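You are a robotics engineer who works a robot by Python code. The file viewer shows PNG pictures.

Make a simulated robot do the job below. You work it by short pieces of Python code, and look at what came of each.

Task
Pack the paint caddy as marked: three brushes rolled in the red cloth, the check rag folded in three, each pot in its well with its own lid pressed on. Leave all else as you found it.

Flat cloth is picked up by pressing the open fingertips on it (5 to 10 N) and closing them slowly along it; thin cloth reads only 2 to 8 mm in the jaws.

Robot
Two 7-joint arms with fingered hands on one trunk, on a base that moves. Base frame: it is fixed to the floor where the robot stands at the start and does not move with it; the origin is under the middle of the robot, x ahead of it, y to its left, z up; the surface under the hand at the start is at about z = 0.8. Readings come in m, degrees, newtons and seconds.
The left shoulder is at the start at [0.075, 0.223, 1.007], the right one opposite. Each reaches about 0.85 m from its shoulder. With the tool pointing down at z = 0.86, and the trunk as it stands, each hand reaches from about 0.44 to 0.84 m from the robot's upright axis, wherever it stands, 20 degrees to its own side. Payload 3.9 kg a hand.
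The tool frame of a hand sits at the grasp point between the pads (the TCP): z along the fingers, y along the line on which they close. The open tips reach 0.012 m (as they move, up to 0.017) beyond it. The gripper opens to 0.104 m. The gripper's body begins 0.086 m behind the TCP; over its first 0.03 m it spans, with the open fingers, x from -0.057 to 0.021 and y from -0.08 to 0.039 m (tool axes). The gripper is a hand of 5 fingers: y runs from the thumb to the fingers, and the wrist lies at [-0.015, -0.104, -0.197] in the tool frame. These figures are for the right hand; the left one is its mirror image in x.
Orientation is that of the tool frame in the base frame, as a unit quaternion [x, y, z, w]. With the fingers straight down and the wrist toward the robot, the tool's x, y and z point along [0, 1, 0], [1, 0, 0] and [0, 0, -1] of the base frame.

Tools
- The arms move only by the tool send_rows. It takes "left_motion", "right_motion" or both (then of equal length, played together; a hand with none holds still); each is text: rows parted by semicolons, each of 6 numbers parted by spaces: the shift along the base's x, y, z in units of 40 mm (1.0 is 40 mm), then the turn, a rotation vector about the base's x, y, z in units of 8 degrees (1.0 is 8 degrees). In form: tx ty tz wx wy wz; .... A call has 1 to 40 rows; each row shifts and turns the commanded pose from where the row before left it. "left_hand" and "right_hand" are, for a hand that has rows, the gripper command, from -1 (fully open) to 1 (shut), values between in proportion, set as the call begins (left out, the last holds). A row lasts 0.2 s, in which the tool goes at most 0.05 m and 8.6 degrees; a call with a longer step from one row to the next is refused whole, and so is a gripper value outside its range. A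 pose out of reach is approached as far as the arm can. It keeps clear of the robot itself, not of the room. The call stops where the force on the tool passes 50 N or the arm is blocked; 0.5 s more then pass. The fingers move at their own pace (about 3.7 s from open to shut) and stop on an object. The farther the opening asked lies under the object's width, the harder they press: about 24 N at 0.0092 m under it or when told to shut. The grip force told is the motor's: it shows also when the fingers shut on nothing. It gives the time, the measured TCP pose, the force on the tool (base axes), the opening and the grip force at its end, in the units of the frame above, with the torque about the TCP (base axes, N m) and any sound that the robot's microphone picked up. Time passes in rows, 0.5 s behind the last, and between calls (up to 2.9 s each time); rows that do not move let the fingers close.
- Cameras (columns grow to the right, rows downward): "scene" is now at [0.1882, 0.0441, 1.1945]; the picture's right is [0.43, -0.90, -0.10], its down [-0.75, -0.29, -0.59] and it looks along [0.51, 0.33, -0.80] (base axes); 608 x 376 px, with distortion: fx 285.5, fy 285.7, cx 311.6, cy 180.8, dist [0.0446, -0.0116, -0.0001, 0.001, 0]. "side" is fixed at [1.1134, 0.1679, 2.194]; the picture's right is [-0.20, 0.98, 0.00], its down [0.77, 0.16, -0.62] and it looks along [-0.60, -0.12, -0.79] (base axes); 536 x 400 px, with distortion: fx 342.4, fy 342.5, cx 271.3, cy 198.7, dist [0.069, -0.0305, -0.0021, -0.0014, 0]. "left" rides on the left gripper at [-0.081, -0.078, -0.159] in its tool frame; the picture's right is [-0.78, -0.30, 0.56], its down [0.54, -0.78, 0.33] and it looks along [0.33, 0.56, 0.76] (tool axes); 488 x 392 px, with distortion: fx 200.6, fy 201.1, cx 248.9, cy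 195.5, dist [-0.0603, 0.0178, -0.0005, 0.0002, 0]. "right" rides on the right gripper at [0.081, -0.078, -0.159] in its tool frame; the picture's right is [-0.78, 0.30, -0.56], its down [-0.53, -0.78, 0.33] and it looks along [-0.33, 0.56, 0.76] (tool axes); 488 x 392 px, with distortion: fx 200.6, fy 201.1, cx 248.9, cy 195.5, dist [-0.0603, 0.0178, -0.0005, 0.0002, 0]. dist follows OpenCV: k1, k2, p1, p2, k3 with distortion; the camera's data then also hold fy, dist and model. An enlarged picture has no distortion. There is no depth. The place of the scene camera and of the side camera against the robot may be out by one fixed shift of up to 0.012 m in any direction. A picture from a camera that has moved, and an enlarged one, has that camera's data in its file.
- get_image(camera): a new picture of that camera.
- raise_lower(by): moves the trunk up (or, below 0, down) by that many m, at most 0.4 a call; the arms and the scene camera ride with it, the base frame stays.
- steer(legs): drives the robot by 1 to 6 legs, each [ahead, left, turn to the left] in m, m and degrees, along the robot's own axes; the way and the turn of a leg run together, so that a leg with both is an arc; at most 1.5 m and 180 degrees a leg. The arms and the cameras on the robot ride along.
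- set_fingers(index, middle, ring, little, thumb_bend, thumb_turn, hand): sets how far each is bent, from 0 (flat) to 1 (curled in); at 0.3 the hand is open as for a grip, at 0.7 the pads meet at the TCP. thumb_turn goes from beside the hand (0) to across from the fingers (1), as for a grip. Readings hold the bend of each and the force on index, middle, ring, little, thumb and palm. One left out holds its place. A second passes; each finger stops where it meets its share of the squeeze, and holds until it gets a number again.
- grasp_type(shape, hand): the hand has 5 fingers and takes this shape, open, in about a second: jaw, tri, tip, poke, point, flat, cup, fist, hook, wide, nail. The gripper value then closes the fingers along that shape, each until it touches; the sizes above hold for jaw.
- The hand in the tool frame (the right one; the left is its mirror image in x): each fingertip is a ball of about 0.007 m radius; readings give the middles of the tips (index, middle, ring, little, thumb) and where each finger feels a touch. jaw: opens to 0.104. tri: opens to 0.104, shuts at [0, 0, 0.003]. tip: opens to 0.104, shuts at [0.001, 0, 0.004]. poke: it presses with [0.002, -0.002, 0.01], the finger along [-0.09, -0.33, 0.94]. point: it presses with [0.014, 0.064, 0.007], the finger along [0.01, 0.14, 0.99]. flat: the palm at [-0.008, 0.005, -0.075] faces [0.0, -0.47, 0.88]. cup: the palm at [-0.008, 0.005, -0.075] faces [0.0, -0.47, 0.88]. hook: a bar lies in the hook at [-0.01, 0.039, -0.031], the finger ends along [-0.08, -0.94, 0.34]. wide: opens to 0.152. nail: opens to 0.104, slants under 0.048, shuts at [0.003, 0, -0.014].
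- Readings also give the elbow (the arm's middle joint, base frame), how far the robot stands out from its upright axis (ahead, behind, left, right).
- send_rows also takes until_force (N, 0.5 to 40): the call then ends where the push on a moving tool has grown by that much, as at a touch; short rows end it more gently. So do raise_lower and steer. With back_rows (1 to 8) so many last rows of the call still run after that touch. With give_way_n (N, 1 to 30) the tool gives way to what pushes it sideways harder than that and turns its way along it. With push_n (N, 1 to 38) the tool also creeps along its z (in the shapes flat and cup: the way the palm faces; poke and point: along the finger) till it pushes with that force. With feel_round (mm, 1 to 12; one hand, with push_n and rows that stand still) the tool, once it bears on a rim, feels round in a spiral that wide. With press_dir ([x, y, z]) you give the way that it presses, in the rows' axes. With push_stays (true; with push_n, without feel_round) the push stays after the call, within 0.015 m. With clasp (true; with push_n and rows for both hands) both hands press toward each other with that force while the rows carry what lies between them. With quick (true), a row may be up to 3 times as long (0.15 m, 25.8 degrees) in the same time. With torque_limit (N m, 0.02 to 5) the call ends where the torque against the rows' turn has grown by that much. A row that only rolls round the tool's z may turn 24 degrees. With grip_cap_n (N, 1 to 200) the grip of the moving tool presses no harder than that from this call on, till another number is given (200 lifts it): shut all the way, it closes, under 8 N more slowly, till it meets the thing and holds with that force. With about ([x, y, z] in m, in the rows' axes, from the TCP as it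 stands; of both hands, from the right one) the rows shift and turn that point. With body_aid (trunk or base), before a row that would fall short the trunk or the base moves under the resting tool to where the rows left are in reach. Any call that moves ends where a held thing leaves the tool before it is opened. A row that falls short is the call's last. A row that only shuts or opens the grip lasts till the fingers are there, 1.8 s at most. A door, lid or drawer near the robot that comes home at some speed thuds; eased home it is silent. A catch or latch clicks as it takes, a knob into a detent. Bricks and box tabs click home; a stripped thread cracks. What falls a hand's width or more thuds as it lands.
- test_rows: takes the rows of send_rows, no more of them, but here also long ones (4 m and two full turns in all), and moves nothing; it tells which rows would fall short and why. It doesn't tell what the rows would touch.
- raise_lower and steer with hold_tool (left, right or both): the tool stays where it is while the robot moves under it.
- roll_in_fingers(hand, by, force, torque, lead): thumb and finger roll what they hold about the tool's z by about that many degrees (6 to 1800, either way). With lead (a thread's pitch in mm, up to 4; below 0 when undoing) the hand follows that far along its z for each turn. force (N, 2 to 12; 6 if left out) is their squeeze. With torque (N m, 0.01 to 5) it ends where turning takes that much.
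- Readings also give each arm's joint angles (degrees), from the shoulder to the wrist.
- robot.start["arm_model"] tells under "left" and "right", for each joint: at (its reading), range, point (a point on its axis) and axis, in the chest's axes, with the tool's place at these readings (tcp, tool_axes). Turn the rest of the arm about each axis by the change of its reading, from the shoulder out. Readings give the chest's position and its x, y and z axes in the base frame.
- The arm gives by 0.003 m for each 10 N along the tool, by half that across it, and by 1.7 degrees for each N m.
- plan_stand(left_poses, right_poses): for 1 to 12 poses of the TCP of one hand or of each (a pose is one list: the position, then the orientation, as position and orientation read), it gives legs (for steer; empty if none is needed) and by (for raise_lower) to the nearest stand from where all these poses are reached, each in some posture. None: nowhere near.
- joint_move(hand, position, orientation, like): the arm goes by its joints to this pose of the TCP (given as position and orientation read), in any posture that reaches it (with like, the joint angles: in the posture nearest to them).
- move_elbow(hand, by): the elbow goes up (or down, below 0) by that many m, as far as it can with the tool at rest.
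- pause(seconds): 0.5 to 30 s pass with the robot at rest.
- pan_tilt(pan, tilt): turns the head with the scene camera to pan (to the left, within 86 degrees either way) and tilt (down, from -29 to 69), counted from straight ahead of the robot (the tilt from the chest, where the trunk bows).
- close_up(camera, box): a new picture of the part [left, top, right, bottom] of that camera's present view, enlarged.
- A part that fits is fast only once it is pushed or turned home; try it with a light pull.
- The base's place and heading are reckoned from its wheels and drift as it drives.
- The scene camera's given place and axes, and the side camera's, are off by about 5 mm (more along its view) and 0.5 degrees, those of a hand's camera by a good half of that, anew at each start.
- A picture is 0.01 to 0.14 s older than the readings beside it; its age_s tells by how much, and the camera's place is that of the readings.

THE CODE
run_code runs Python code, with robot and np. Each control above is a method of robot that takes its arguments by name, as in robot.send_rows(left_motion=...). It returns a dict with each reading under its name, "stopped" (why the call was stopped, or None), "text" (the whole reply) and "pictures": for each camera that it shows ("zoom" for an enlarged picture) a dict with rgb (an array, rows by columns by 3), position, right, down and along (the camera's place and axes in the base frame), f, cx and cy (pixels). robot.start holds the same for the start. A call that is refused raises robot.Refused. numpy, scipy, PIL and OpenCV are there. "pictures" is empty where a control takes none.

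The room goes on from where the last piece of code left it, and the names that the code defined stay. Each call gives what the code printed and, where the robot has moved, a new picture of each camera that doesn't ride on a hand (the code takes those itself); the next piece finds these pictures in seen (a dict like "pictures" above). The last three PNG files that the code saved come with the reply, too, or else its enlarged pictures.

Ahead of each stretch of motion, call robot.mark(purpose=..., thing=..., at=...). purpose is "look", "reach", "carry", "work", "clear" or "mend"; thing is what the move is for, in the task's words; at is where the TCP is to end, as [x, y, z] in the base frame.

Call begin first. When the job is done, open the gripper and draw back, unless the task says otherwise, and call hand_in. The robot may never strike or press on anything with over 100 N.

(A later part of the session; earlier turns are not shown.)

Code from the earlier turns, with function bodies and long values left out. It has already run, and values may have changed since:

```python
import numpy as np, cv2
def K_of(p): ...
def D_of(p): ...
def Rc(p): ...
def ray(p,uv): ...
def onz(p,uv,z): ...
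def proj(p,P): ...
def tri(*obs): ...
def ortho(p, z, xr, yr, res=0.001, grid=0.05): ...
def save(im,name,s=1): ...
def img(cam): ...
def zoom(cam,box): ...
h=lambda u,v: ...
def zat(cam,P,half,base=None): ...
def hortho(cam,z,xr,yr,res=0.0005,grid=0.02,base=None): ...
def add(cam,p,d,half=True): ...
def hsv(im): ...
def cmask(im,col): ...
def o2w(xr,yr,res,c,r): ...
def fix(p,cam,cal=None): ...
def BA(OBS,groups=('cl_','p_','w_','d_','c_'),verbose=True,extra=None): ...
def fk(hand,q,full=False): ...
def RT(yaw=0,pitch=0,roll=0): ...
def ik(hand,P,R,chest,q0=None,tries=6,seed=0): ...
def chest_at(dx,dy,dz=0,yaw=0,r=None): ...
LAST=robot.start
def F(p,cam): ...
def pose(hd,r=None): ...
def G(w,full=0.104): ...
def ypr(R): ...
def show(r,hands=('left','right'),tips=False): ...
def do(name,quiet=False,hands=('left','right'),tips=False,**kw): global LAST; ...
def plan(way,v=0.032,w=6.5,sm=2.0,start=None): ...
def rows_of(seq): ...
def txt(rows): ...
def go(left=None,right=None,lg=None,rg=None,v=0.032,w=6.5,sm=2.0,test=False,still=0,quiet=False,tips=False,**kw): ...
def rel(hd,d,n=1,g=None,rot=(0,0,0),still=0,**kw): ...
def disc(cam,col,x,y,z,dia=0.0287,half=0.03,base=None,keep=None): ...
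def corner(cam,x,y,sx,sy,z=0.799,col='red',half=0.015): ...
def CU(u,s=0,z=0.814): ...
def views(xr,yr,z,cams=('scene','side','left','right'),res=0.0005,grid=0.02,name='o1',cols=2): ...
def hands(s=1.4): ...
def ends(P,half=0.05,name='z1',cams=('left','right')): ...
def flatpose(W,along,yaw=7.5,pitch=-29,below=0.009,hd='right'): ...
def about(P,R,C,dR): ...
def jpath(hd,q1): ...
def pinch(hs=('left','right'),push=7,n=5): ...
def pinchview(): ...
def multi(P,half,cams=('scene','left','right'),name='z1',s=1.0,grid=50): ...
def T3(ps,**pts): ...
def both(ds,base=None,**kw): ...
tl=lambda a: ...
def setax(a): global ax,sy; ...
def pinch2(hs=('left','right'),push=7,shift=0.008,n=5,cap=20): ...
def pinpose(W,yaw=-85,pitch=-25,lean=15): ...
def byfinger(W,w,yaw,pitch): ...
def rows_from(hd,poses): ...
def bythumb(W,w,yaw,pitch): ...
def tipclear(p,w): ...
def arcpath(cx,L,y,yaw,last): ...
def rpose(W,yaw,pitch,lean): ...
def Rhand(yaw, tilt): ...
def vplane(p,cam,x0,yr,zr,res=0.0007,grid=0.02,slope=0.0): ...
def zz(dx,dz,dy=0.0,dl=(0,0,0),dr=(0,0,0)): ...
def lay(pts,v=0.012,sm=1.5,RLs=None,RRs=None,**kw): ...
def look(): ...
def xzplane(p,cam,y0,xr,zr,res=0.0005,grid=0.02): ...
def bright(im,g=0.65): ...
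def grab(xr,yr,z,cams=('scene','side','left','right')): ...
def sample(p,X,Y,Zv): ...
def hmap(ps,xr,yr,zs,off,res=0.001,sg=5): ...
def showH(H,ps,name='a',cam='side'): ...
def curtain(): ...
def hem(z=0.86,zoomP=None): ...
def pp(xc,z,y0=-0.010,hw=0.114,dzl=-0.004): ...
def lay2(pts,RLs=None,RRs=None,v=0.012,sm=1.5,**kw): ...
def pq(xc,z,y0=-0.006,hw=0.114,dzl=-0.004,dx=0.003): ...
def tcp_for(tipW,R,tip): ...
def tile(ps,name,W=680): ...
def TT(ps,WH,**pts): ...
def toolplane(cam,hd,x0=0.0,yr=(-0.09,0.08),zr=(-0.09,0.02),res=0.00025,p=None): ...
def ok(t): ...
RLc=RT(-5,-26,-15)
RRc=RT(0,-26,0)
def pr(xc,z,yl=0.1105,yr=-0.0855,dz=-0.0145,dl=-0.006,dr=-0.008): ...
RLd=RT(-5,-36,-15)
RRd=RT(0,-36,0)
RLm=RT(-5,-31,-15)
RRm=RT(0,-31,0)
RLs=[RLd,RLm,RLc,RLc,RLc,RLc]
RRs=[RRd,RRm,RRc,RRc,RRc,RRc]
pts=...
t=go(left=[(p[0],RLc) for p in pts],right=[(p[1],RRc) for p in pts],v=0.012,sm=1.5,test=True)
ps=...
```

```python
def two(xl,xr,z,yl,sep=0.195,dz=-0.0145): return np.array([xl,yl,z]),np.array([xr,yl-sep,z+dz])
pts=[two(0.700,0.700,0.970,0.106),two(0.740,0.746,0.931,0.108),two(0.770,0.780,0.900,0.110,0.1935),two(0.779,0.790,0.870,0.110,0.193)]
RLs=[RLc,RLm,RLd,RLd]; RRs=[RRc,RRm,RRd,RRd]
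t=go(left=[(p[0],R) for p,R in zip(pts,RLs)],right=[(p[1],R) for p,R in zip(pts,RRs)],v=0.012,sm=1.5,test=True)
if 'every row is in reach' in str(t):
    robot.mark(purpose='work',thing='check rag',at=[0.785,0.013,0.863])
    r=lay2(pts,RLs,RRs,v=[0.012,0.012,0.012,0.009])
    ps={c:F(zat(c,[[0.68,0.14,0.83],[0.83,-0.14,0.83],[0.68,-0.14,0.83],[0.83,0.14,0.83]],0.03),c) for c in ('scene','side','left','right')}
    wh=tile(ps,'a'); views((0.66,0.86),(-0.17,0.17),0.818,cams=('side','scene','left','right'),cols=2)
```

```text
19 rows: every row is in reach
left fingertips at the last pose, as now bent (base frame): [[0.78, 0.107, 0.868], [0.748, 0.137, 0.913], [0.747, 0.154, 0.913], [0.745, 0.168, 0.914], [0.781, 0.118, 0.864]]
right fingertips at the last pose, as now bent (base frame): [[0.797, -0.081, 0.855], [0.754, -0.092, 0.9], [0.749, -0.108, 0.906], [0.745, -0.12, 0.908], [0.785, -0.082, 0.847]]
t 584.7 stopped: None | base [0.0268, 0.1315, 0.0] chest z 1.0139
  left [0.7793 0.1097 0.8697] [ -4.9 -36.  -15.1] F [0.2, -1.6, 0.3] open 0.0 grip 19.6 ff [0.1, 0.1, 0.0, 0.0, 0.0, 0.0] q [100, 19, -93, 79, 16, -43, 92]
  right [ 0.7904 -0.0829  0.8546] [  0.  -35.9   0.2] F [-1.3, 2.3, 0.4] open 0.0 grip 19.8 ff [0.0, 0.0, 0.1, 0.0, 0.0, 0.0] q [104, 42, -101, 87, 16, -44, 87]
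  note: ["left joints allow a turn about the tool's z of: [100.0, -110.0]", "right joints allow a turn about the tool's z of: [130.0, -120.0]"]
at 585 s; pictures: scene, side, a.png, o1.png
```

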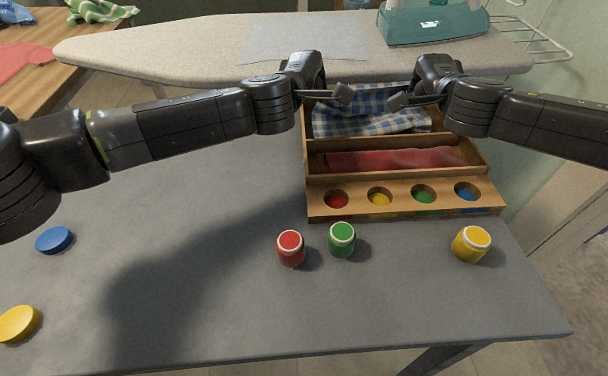

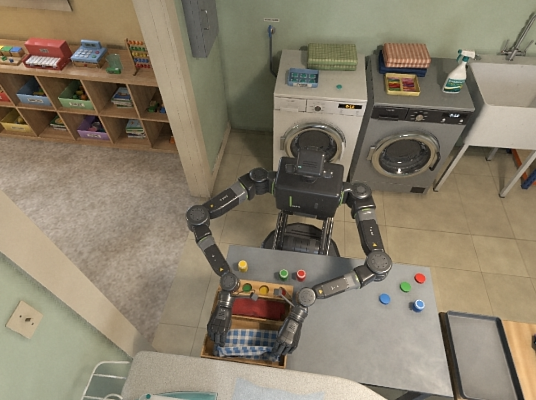

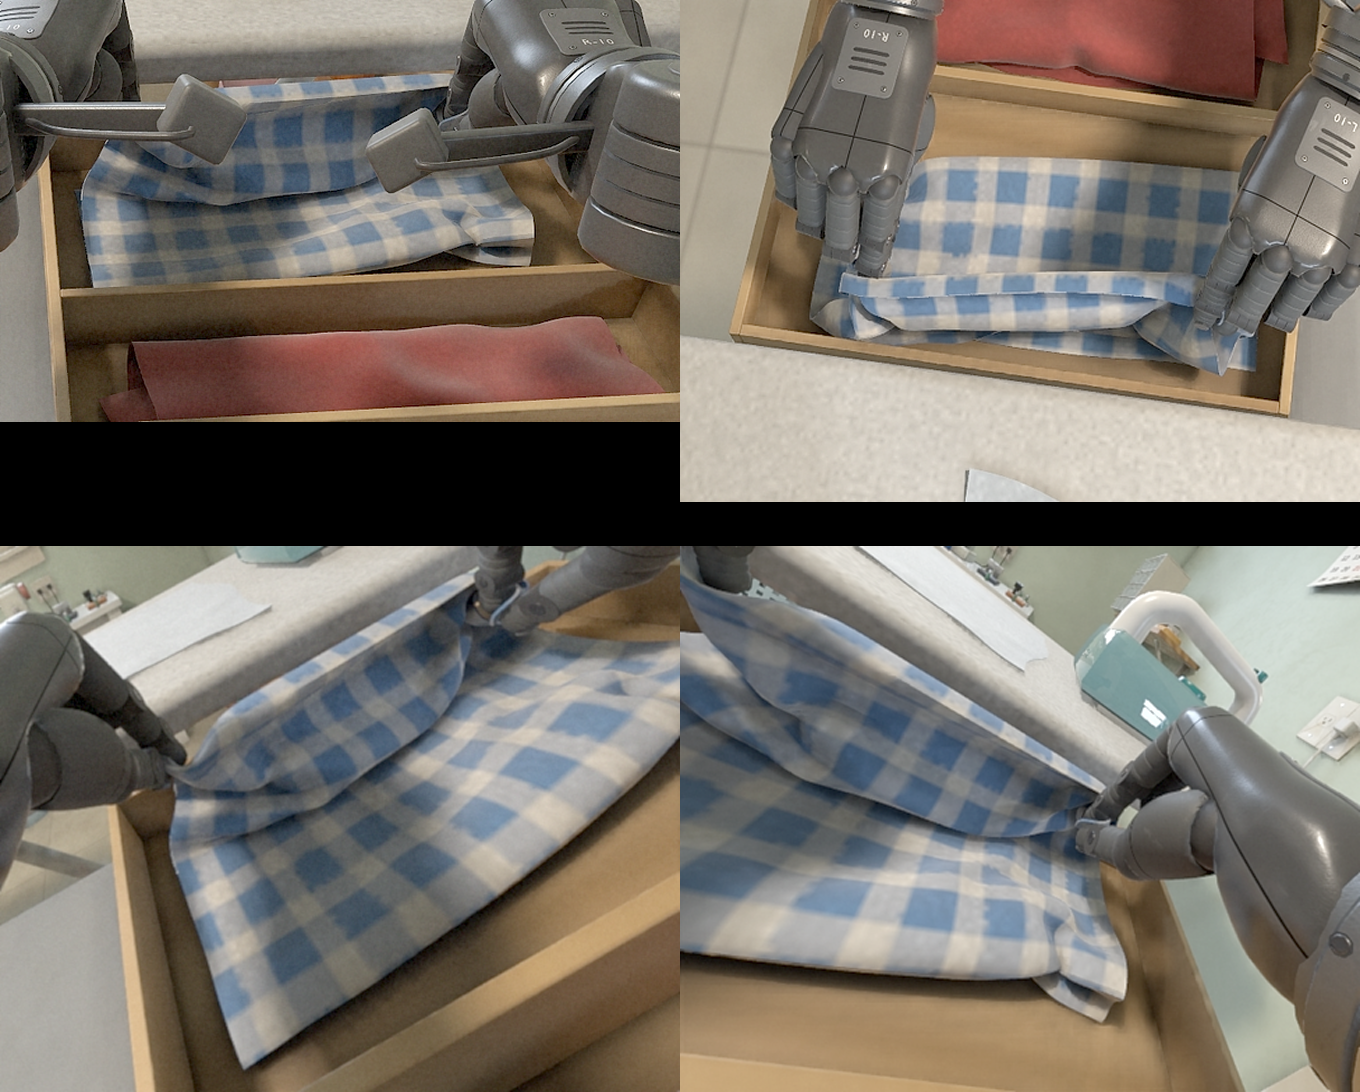

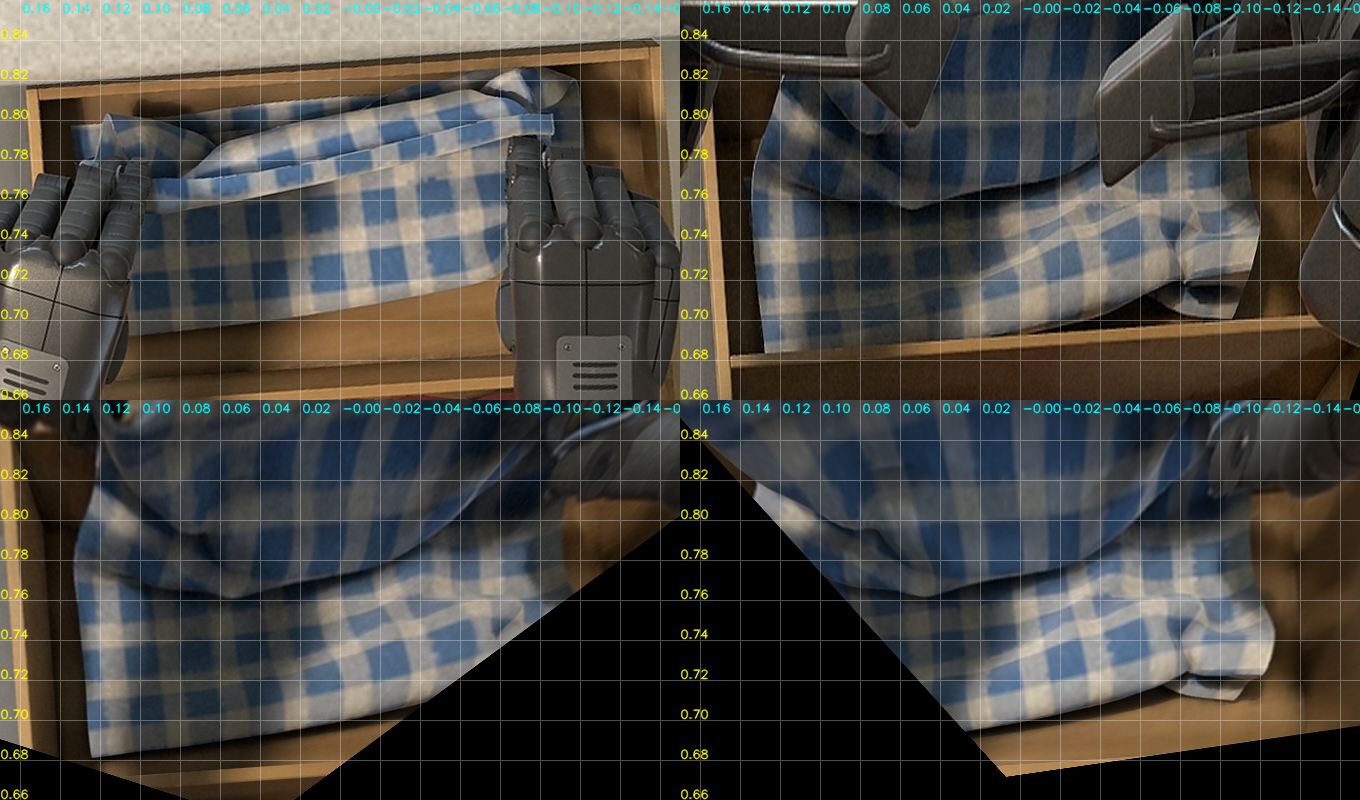

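```python
ps={c:F(zat(c,[[0.77,0.08,0.83]],0.07),c) for c in ('scene','side','left','right')}
wh=tile(ps,'a',W=640)
ps2={c:F(zat(c,[[0.79,-0.06,0.83]],0.07),c) for c in ('scene','side','left','right')}
wh2=tile(ps2,'b',W=640)
```

```text
at 585 s; pictures: a.png, b.png
```

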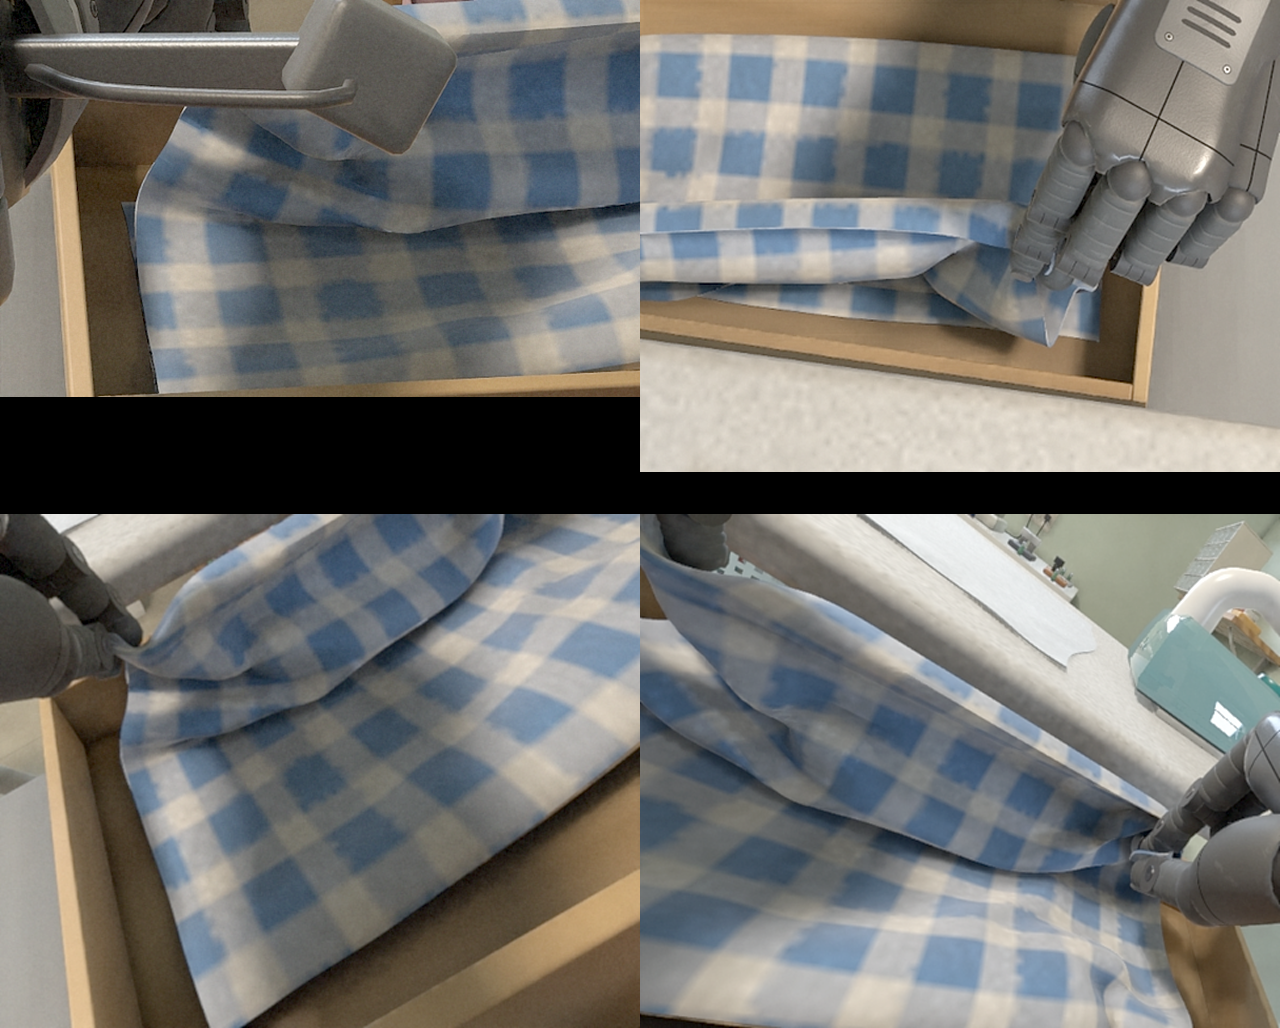

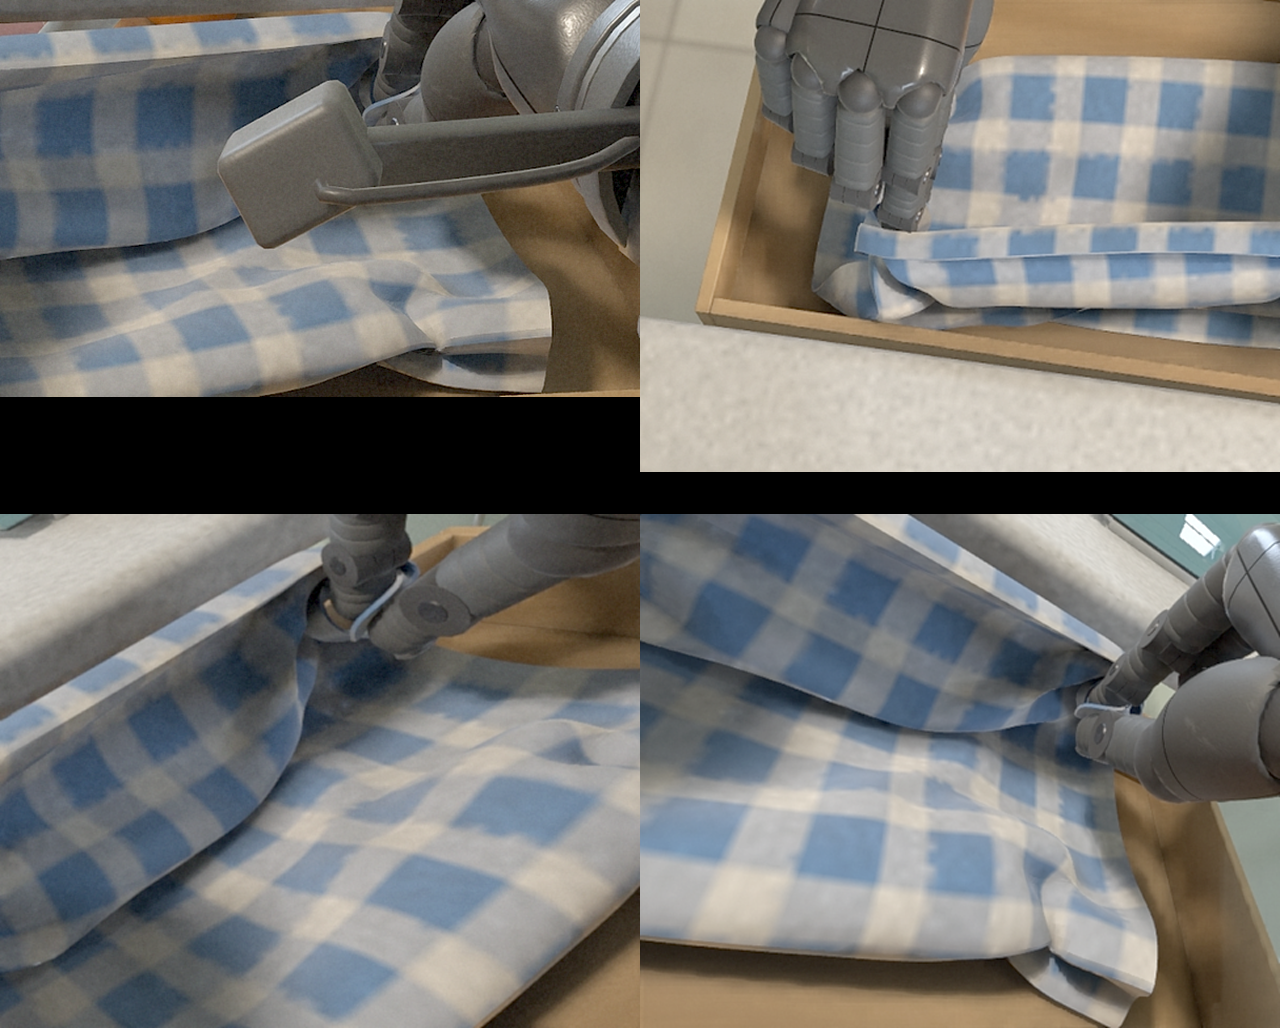

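```python
RLe=RT(-5,-22,-15); RRe=RT(0,-22,0)
pts=[two(0.760,0.771,0.862,0.110,0.192,-0.012),two(0.738,0.749,0.851,0.109,0.192,-0.008),two(0.722,0.732,0.842,0.108,0.192,-0.005)]
RLs=[RLm,RLc,RLe]; RRs=[RRm,RRc,RRe]
t=go(left=[(p[0],R) for p,R in zip(pts,RLs)],right=[(p[1],R) for p,R in zip(pts,RRs)],v=0.012,sm=1.5,test=True)
if 'every row is in reach' in str(t):
    robot.mark(purpose='work',thing='check rag',at=[0.727,0.012,0.84])
    r=lay2(pts,RLs,RRs,v=[0.009,0.009,0.007])
    ps={c:F(zat(c,[[0.68,0.14,0.83],[0.83,-0.14,0.83],[0.68,-0.14,0.83],[0.83,0.14,0.83]],0.03),c) for c in ('scene','side','left','right')}
    wh=tile(ps,'a'); views((0.66,0.86),(-0.17,0.17),0.822,cams=('side','scene','left','right'),cols=2)
```

```text
7 rows: every row is in reach
left fingertips at the last pose, as now bent (base frame): [[0.722, 0.105, 0.84], [0.702, 0.135, 0.892], [0.701, 0.152, 0.893], [0.699, 0.165, 0.895], [0.722, 0.117, 0.836]]
right fingertips at the last pose, as now bent (base frame): [[0.738, -0.082, 0.836], [0.707, -0.093, 0.89], [0.703, -0.109, 0.897], [0.7, -0.121, 0.9], [0.725, -0.083, 0.83]]
t 587.2 stopped: None | base [0.0268, 0.1315, 0.0] chest z 1.013
  left [0.7214 0.1087 0.8421] [ -5.  -22.1 -14.9] F [0.3, -1.8, 0.2] open 0.0 grip 20.2 ff [0.1, 0.0, 0.1, 0.0, 0.0, 0.1] q [104, 22, -95, 88, 34, -51, 87]
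  right [ 0.7316 -0.0838  0.8374] [  0.4 -22.3   0. ] F [-0.9, 2.2, 0.2] open 0.0 grip 20.2 ff [0.1, 0.1, 0.0, 0.1, 0.0, 0.1] q [111, 45, -105, 96, 37, -50, 76]
  note: ["left joints allow a turn about the tool's z of: [40.0, -110.0]", "right joints allow a turn about the tool's z of: [140.0, -30.0]"]
at 587 s; pictures: scene, side, a.png, o1.png
```

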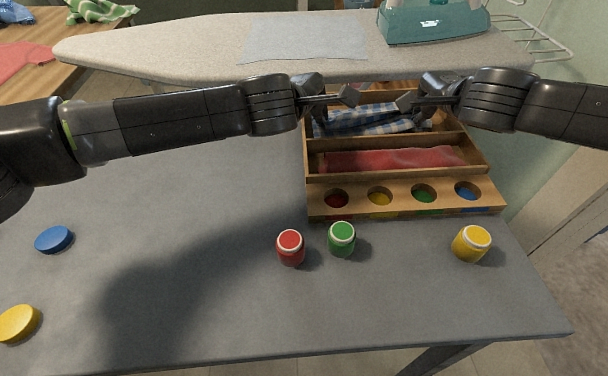

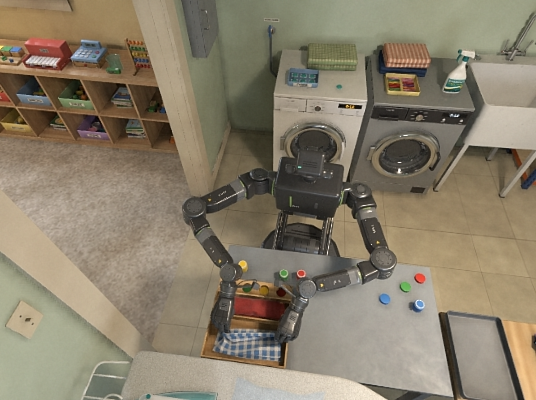

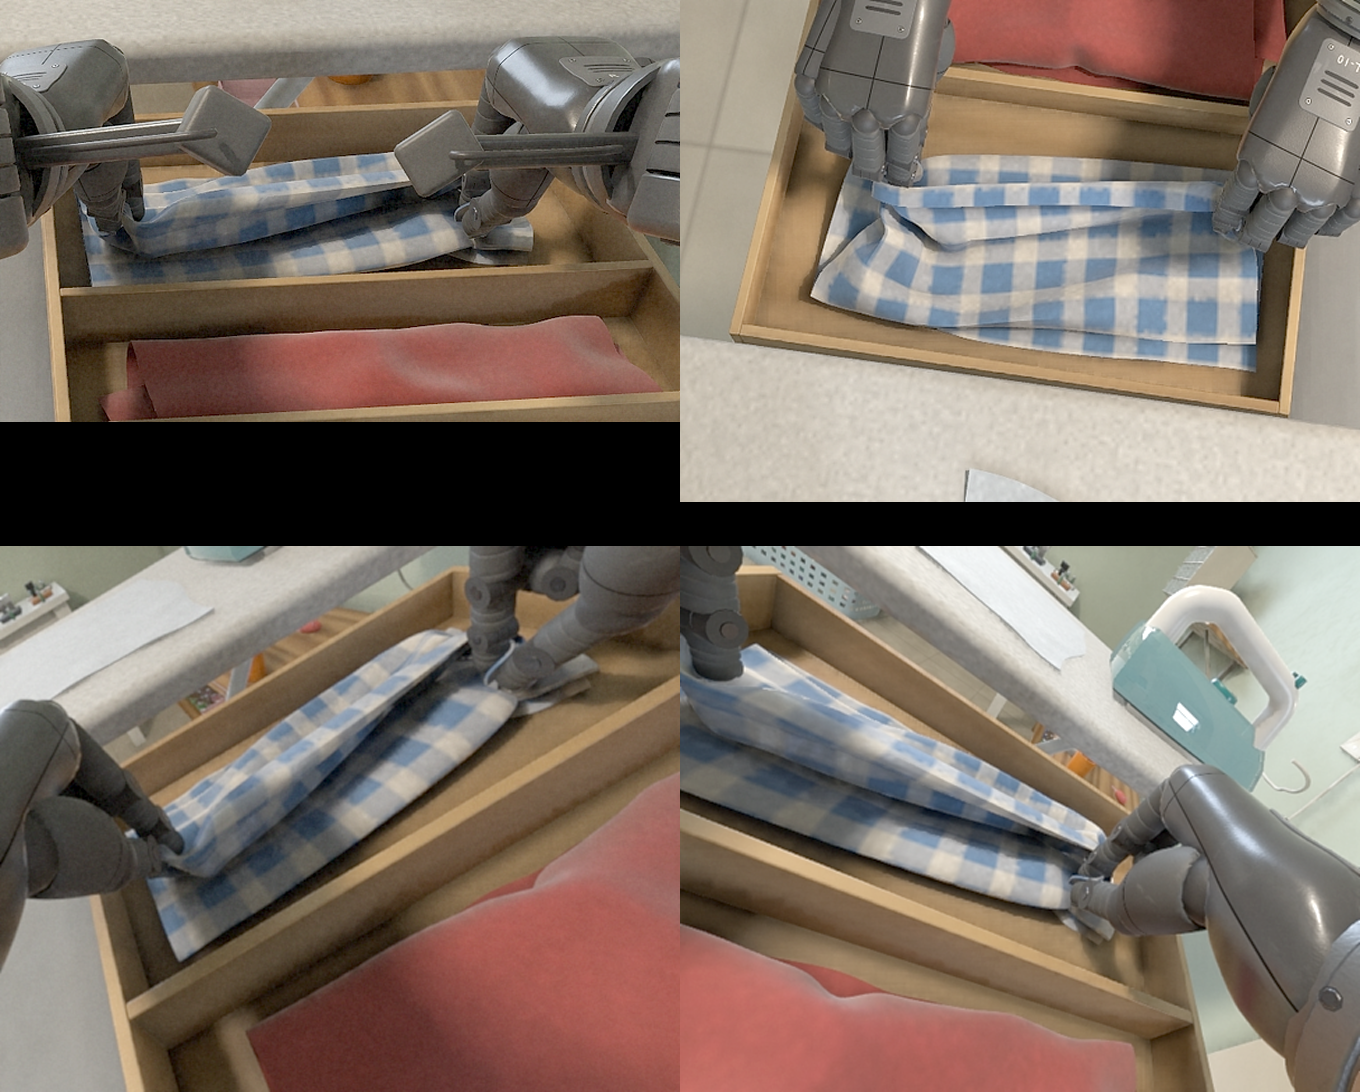

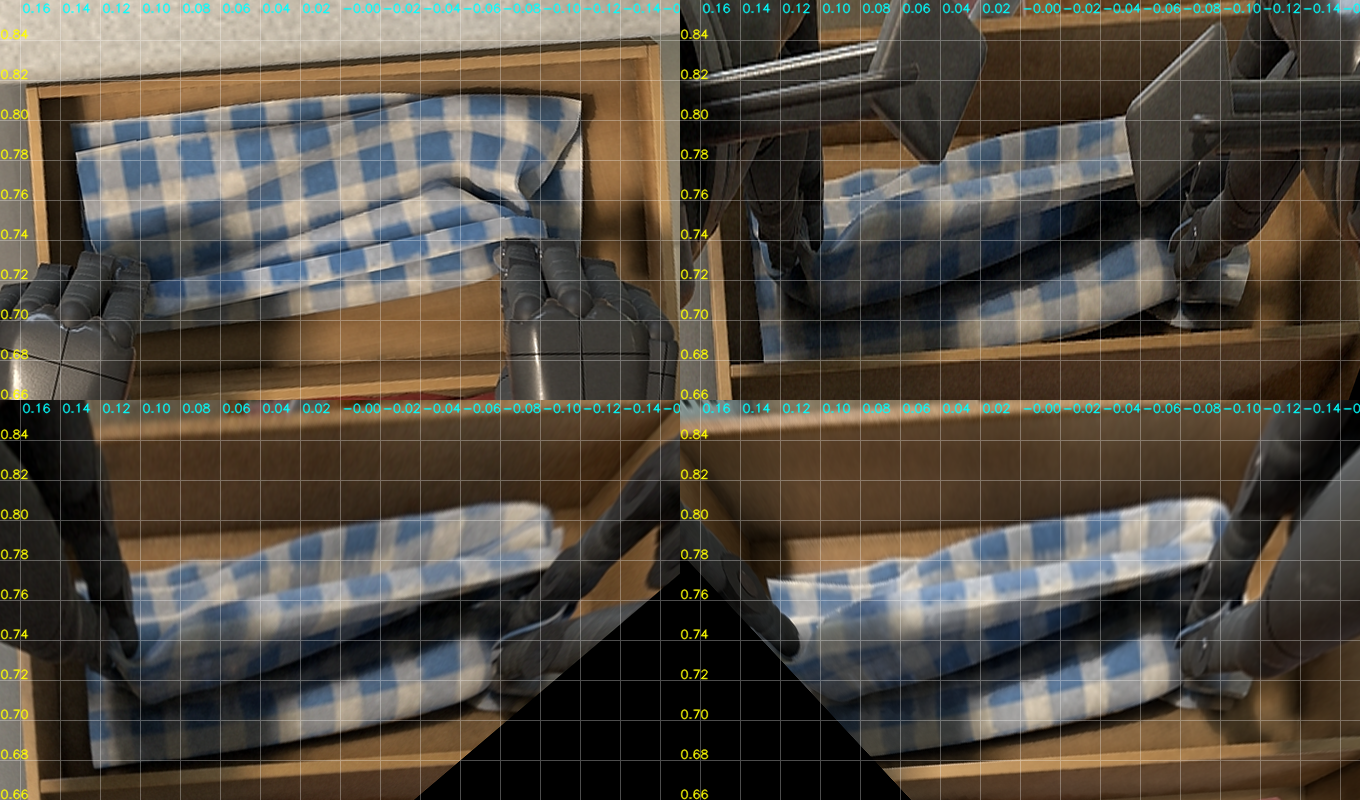

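```python
Lw=[(np.array([0.719,0.1087,0.842]),RLe),(np.array([0.714,0.1087,0.841]),RLe)]
Rw=[(np.array([0.728,-0.086,0.843]),RT(35,-20,0)),(np.array([0.718,-0.099,0.846]),RT(70,-16,0))]
t=go(left=Lw,right=Rw,v=0.008,sm=1.5,test=True)
if 'every row is in reach' in str(t):
    robot.mark(purpose='work',thing='check rag',at=[0.718,-0.099,0.846])
    r=go(left=Lw,right=Rw,v=0.008,w=6,sm=1.5,still=2)
    ps={c:F(zat(c,[[0.68,0.14,0.83],[0.83,-0.14,0.83],[0.68,-0.14,0.83],[0.83,0.14,0.83]],0.03),c) for c in ('scene','side','left','right')}
    wh=tile(ps,'a'); hands()
```

```text
13 rows: every row is in reach
left fingertips at the last pose, as now bent (base frame): [[0.715, 0.105, 0.839], [0.695, 0.135, 0.891], [0.693, 0.152, 0.892], [0.692, 0.165, 0.894], [0.714, 0.117, 0.835]]
right fingertips at the last pose, as now bent (base frame): [[0.718, -0.093, 0.844], [0.72, -0.119, 0.901], [0.734, -0.128, 0.908], [0.744, -0.135, 0.912], [0.715, -0.106, 0.84]]
t 590.5 stopped: None | base [0.0268, 0.1315, 0.0] chest z 1.0129
  left [0.7143 0.1092 0.8411] [ -5.  -22.1 -14.9] F [0.2, -0.5, 0.1] open 0.0 grip 19.9 ff [0.0, 0.0, 0.0, 0.0, 0.1, 0.1] q [104, 22, -95, 90, 34, -52, 88]
  right [ 0.7176 -0.0992  0.8459] [ 69.6 -15.7   0.1] F [-0.4, 0.9, -0.2] open 0.0 grip 19.7 ff [0.0, 0.0, 0.1, 0.0, 0.0, 0.0] q [102, 38, -85, 48, 134, -68, -69]
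  note: ["left joints allow a turn about the tool's z of: [40.0, -120.0]", "right joints allow a turn about the tool's z of: [180.0, -20.0]"]
at 591 s; pictures: scene, side, a.png, h.png
```

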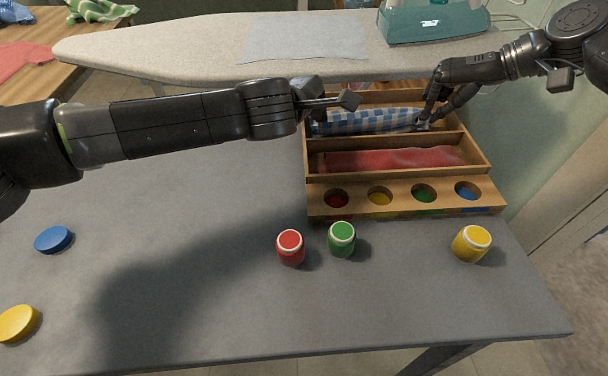

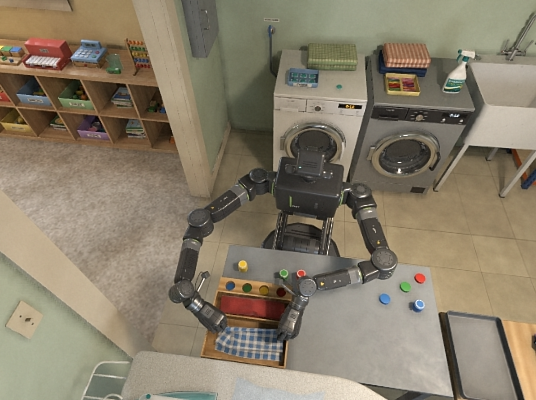

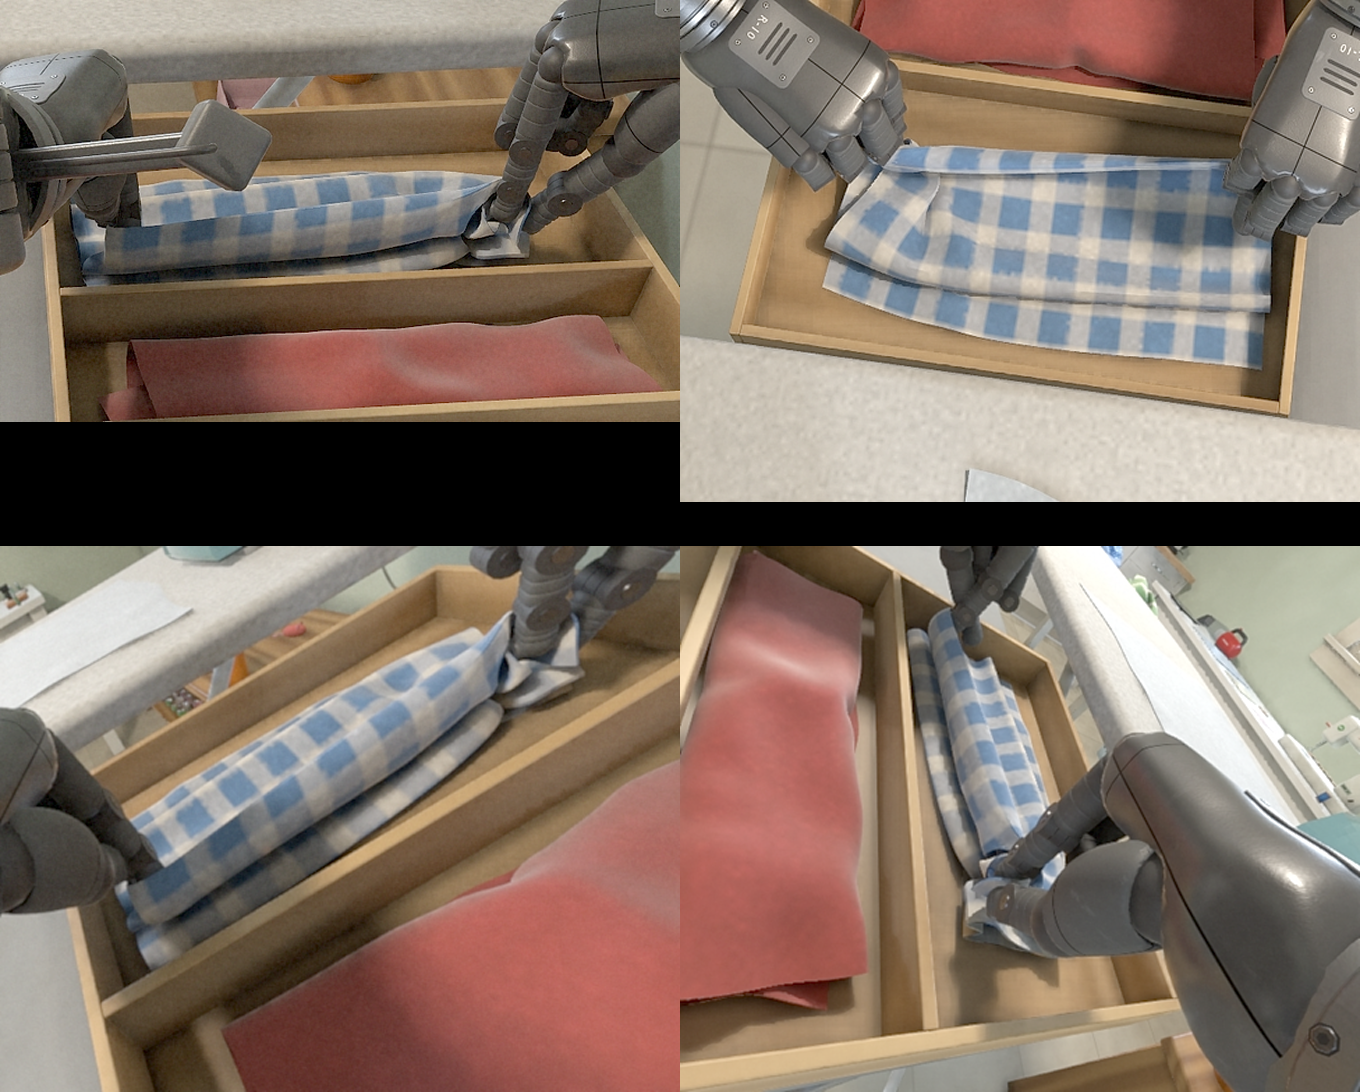

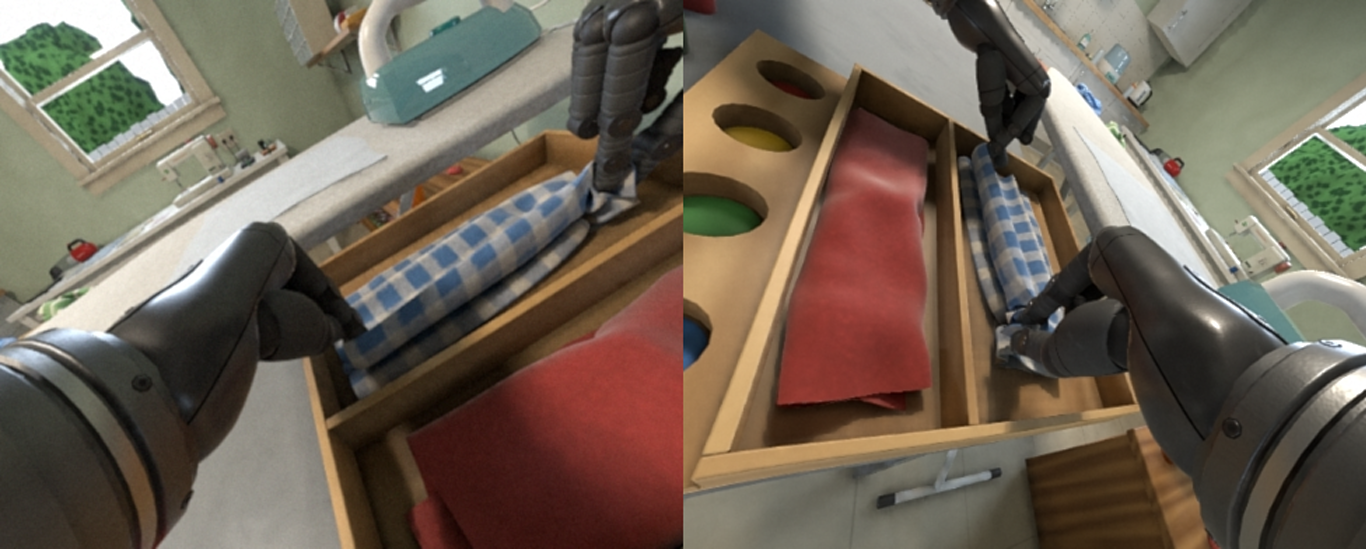

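```python
ps={c:F(zat(c,[[0.73,0.105,0.83]],0.055),c) for c in ('scene','side','left','right')}
wh=tile(ps,'a',W=640)
ps2={c:F(zat(c,[[0.73,-0.09,0.83]],0.055),c) for c in ('scene','side','left','right')}
wh2=tile(ps2,'b',W=640)
views((0.66,0.86),(-0.17,0.17),0.822,cams=('side',),cols=1)
```

```text
at 591 s; pictures: a.png, b.png, o1.png
```

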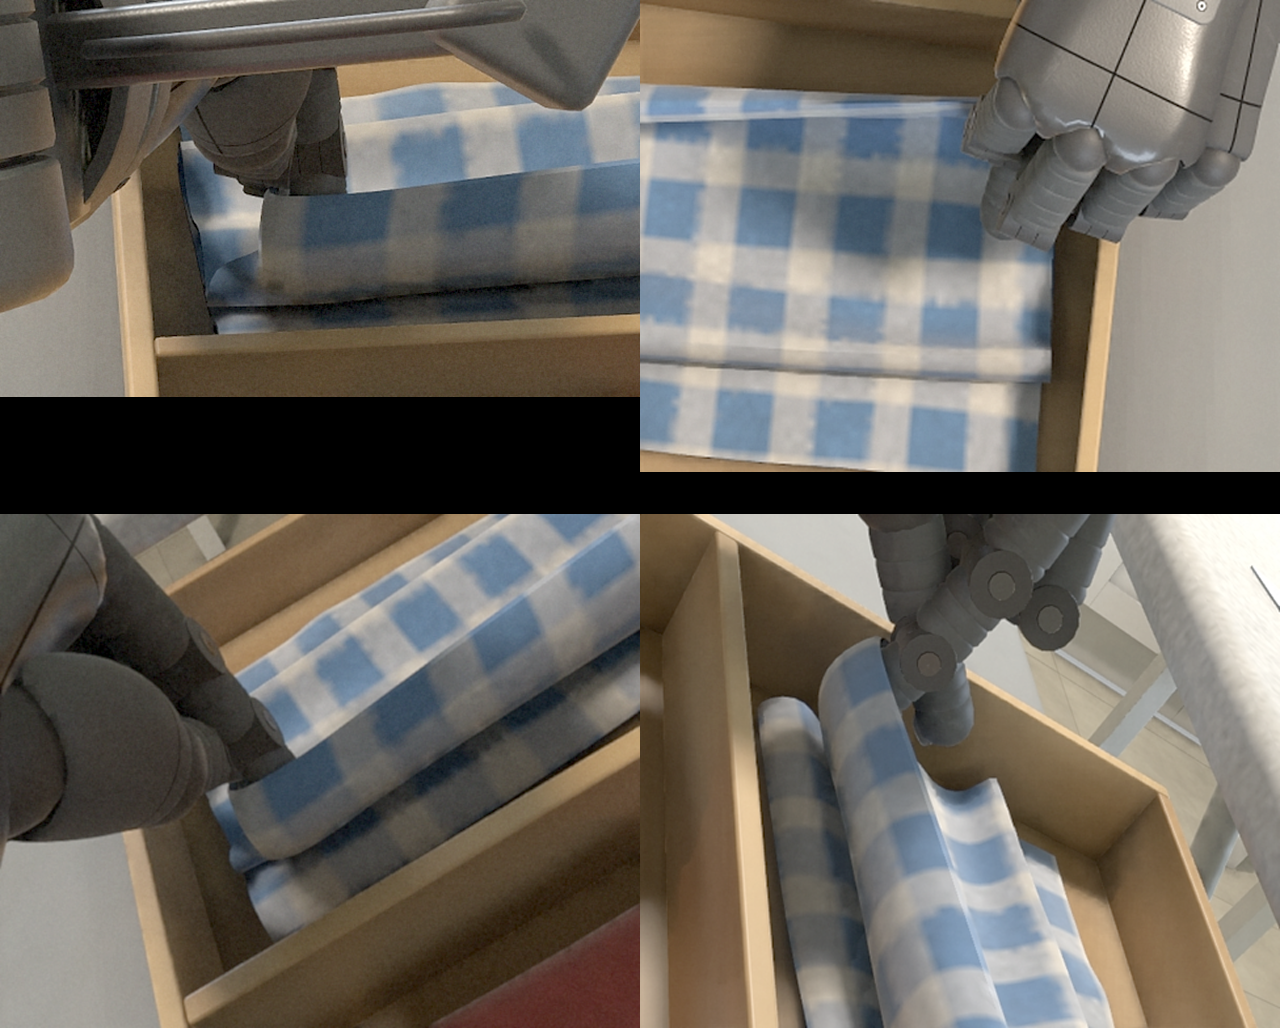

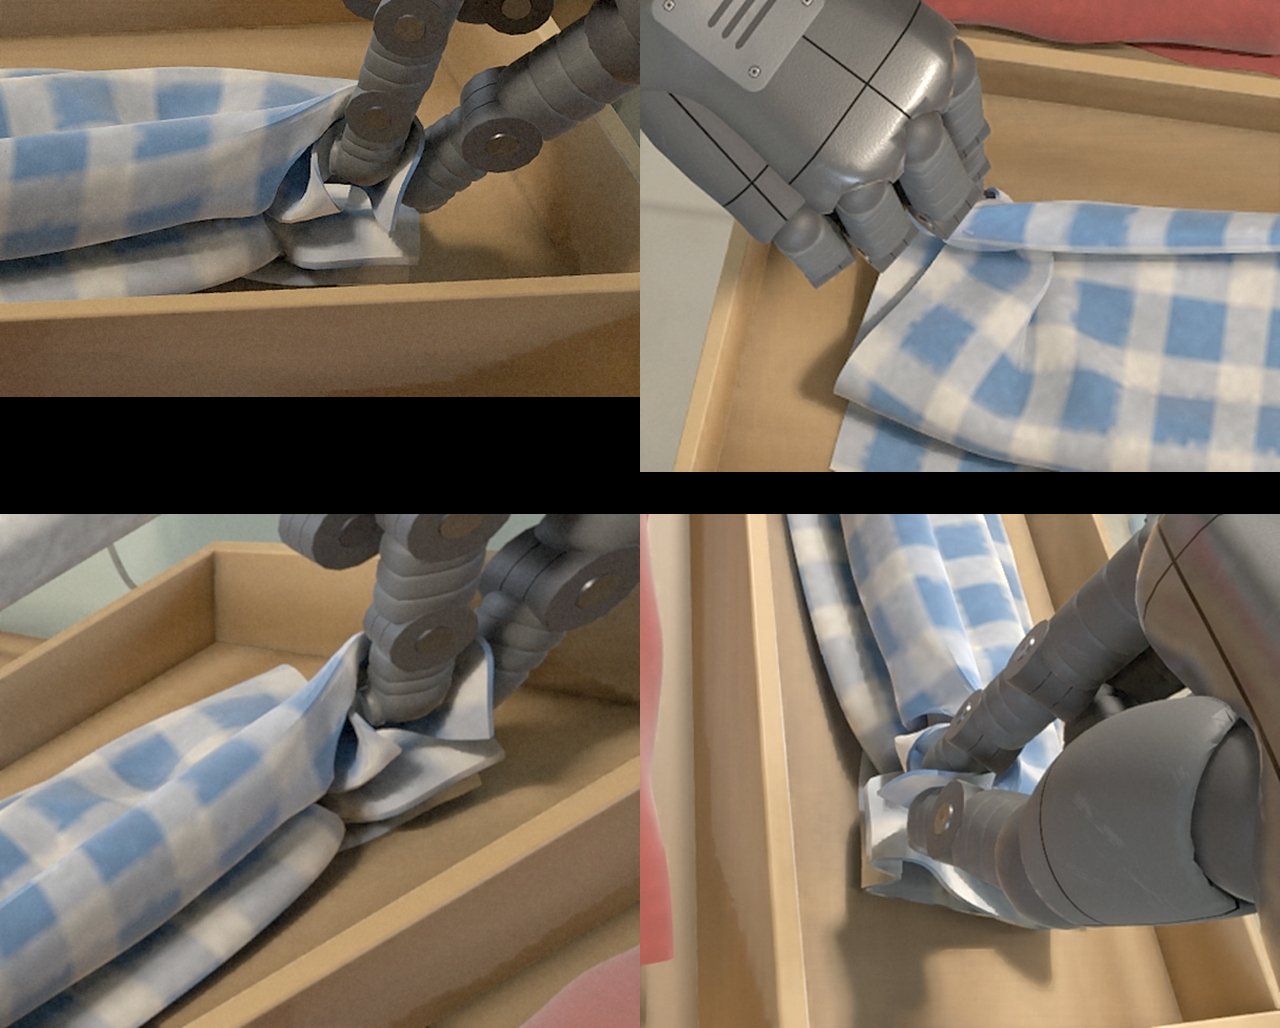

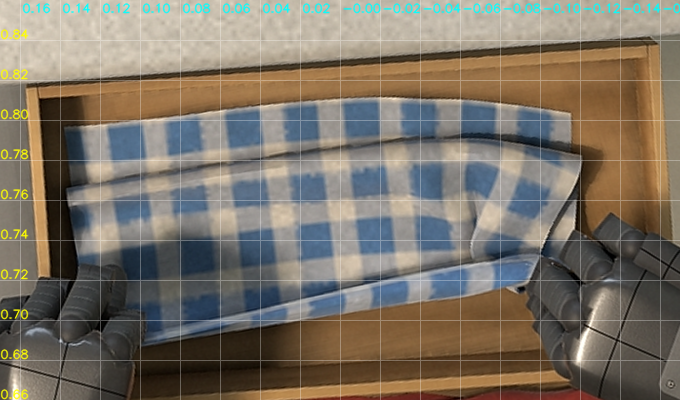

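```python
TT(ps,wh,corner=[(265,196),(230,786),(880,638)],e1=[(392,190),(343,722),(893,690)],f2=[(180,142),(1050,380),(993,779)],f1=[(215,333),(270,940)])
TT(ps2,wh2,rtop=[(355,82),(362,633)],rcorner=[(388,236),(490,738)],rpt=[(341,212),(402,748)])
for hd in ('left','right'):
    P,R=pose(hd); print(hd,np.round(P+R.apply(LAST[hd+'_fingertips']),4).tolist(), LAST[hd+'_bend'])
ims=[xzplane(zat('right',[[0.74,y,0.83]],0.08),'right',y,(0.66,0.82),(0.80,0.88),res=0.0003) for y in (0.115,0.13)]
save(np.vstack(ims),'a')
```

```text
corner (array([0.6973, 0.1194, 0.8477]), [0.0019, 0.0017, 0.0007])
e1 (array([0.6965, 0.0899, 0.8504]), [0.0035, 0.0032, 0.0015])
f2 (array([0.7599, 0.1398, 0.8169]), [0.0016, 0.0049, 0.0046])
f1 (array([0.6766, 0.1291, 0.8217]), [0.003, 0.003])
rtop (array([ 0.7253, -0.0872,  0.857 ]), [0.0006, 0.0006])
rcorner (array([ 0.7041, -0.0974,  0.8301]), [0.0011, 0.0011])
rpt (array([ 0.7164, -0.0903,  0.8276]), [0.0011, 0.0011])
left [[0.6984, 0.1064, 0.8401], [0.6959, 0.1346, 0.8915], [0.6929, 0.1518, 0.8925], [0.6917, 0.1652, 0.8935], [0.7188, 0.118, 0.8408]] [0.76, 1.0, 1.0, 1.0, 0.7, 1.0]
right [[0.7177, -0.0929, 0.8433], [0.7195, -0.1196, 0.9002], [0.7337, -0.1284, 0.9085], [0.7436, -0.1353, 0.9122], [0.7152, -0.1056, 0.839]] [0.68, 1.0, 1.0, 1.0, 0.7, 1.0]
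at 591 s; pictures: a.png
```

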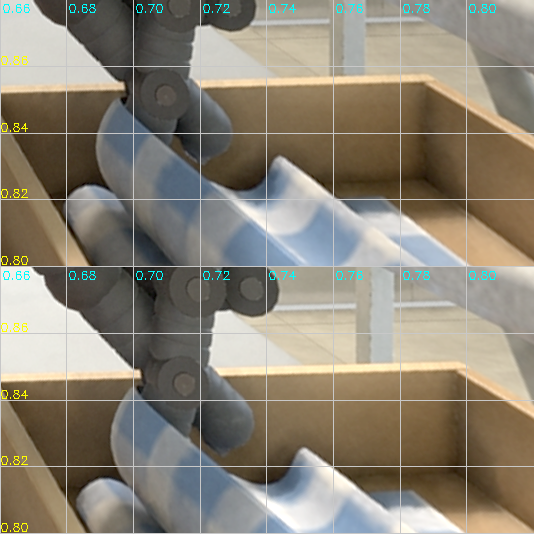

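```python
tl=np.array(LAST['left_fingertips']); print(tl[0],tl[4])
R1=RT(-8,6,-10); P1=np.array([0.706,0.110,0.845])-R1.apply(tl[0]); print(P1, P1+R1.apply(tl[4]))
t=go(left=[(P1,R1)],v=0.008,test=True)
if 'every row is in reach' in str(t):
    robot.mark(purpose='mend',thing='check rag',at=P1.tolist())
    r=go(left=[(P1,R1)],v=0.008,w=6,sm=1.0)
    r=do('set_fingers',hands=['left'],tips=True,hand='left',thumb_bend=0.5,index=0.72)
    ps={c:F(zat(c,[[0.71,0.105,0.84]],0.055),c) for c in ('scene','side','left','right')}
    wh=tile(ps,'a',W=640)
```

```text
[-0.0053 -0.0148 -0.0037] [ 0.0093  0.0033 -0.0007]
[0.72074024 0.11255036 0.83891386] [0.72518598 0.12129702 0.83764842]
7 rows: every row is in reach
left fingertips at the last pose, as now bent (base frame): [[0.706, 0.11, 0.846], [0.73, 0.131, 0.895], [0.728, 0.148, 0.899], [0.729, 0.161, 0.903], [0.726, 0.121, 0.837]]
t 592.2 stopped: None | base [0.0268, 0.1315, 0.0] chest z 1.0119
  left [0.7203 0.1119 0.8392] [ -8.5   6.1 -10.6] F [0.4, -1.4, -0.3] open 0.0 grip 19.9 ff [0.0, 0.0, 0.0, 0.1, 0.0, 0.0] q [109, 10, -92, 60, 80, -62, 49]
  note: ["left joints allow a turn about the tool's z of: [60.0, -50.0]"]
t 593.6 stopped: None | base [0.0268, 0.1315, 0.0] chest z 1.0119
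  left [0.721  0.1126 0.8391] [ -8.3   6.1 -10.4] F [0.2, 0.0, -0.3] open 0.0109 grip 0.1 ff [0.0, 0.1, 0.0, 0.0, 0.1, 0.0] q [109, 10, -92, 60, 80, -62, 49]
    tips [[-0.0052, -0.0077, -0.0027], [0.0089, -0.002, -0.0601], [0.0246, -0.0038, -0.0655], [0.0369, -0.0056, -0.0707], [0.0058, -0.0309, 0.0034]] [0.75, 1.0, 1.0, 1.0, 0.58, 1.0]
at 594 s; pictures: scene, side, a.png
```

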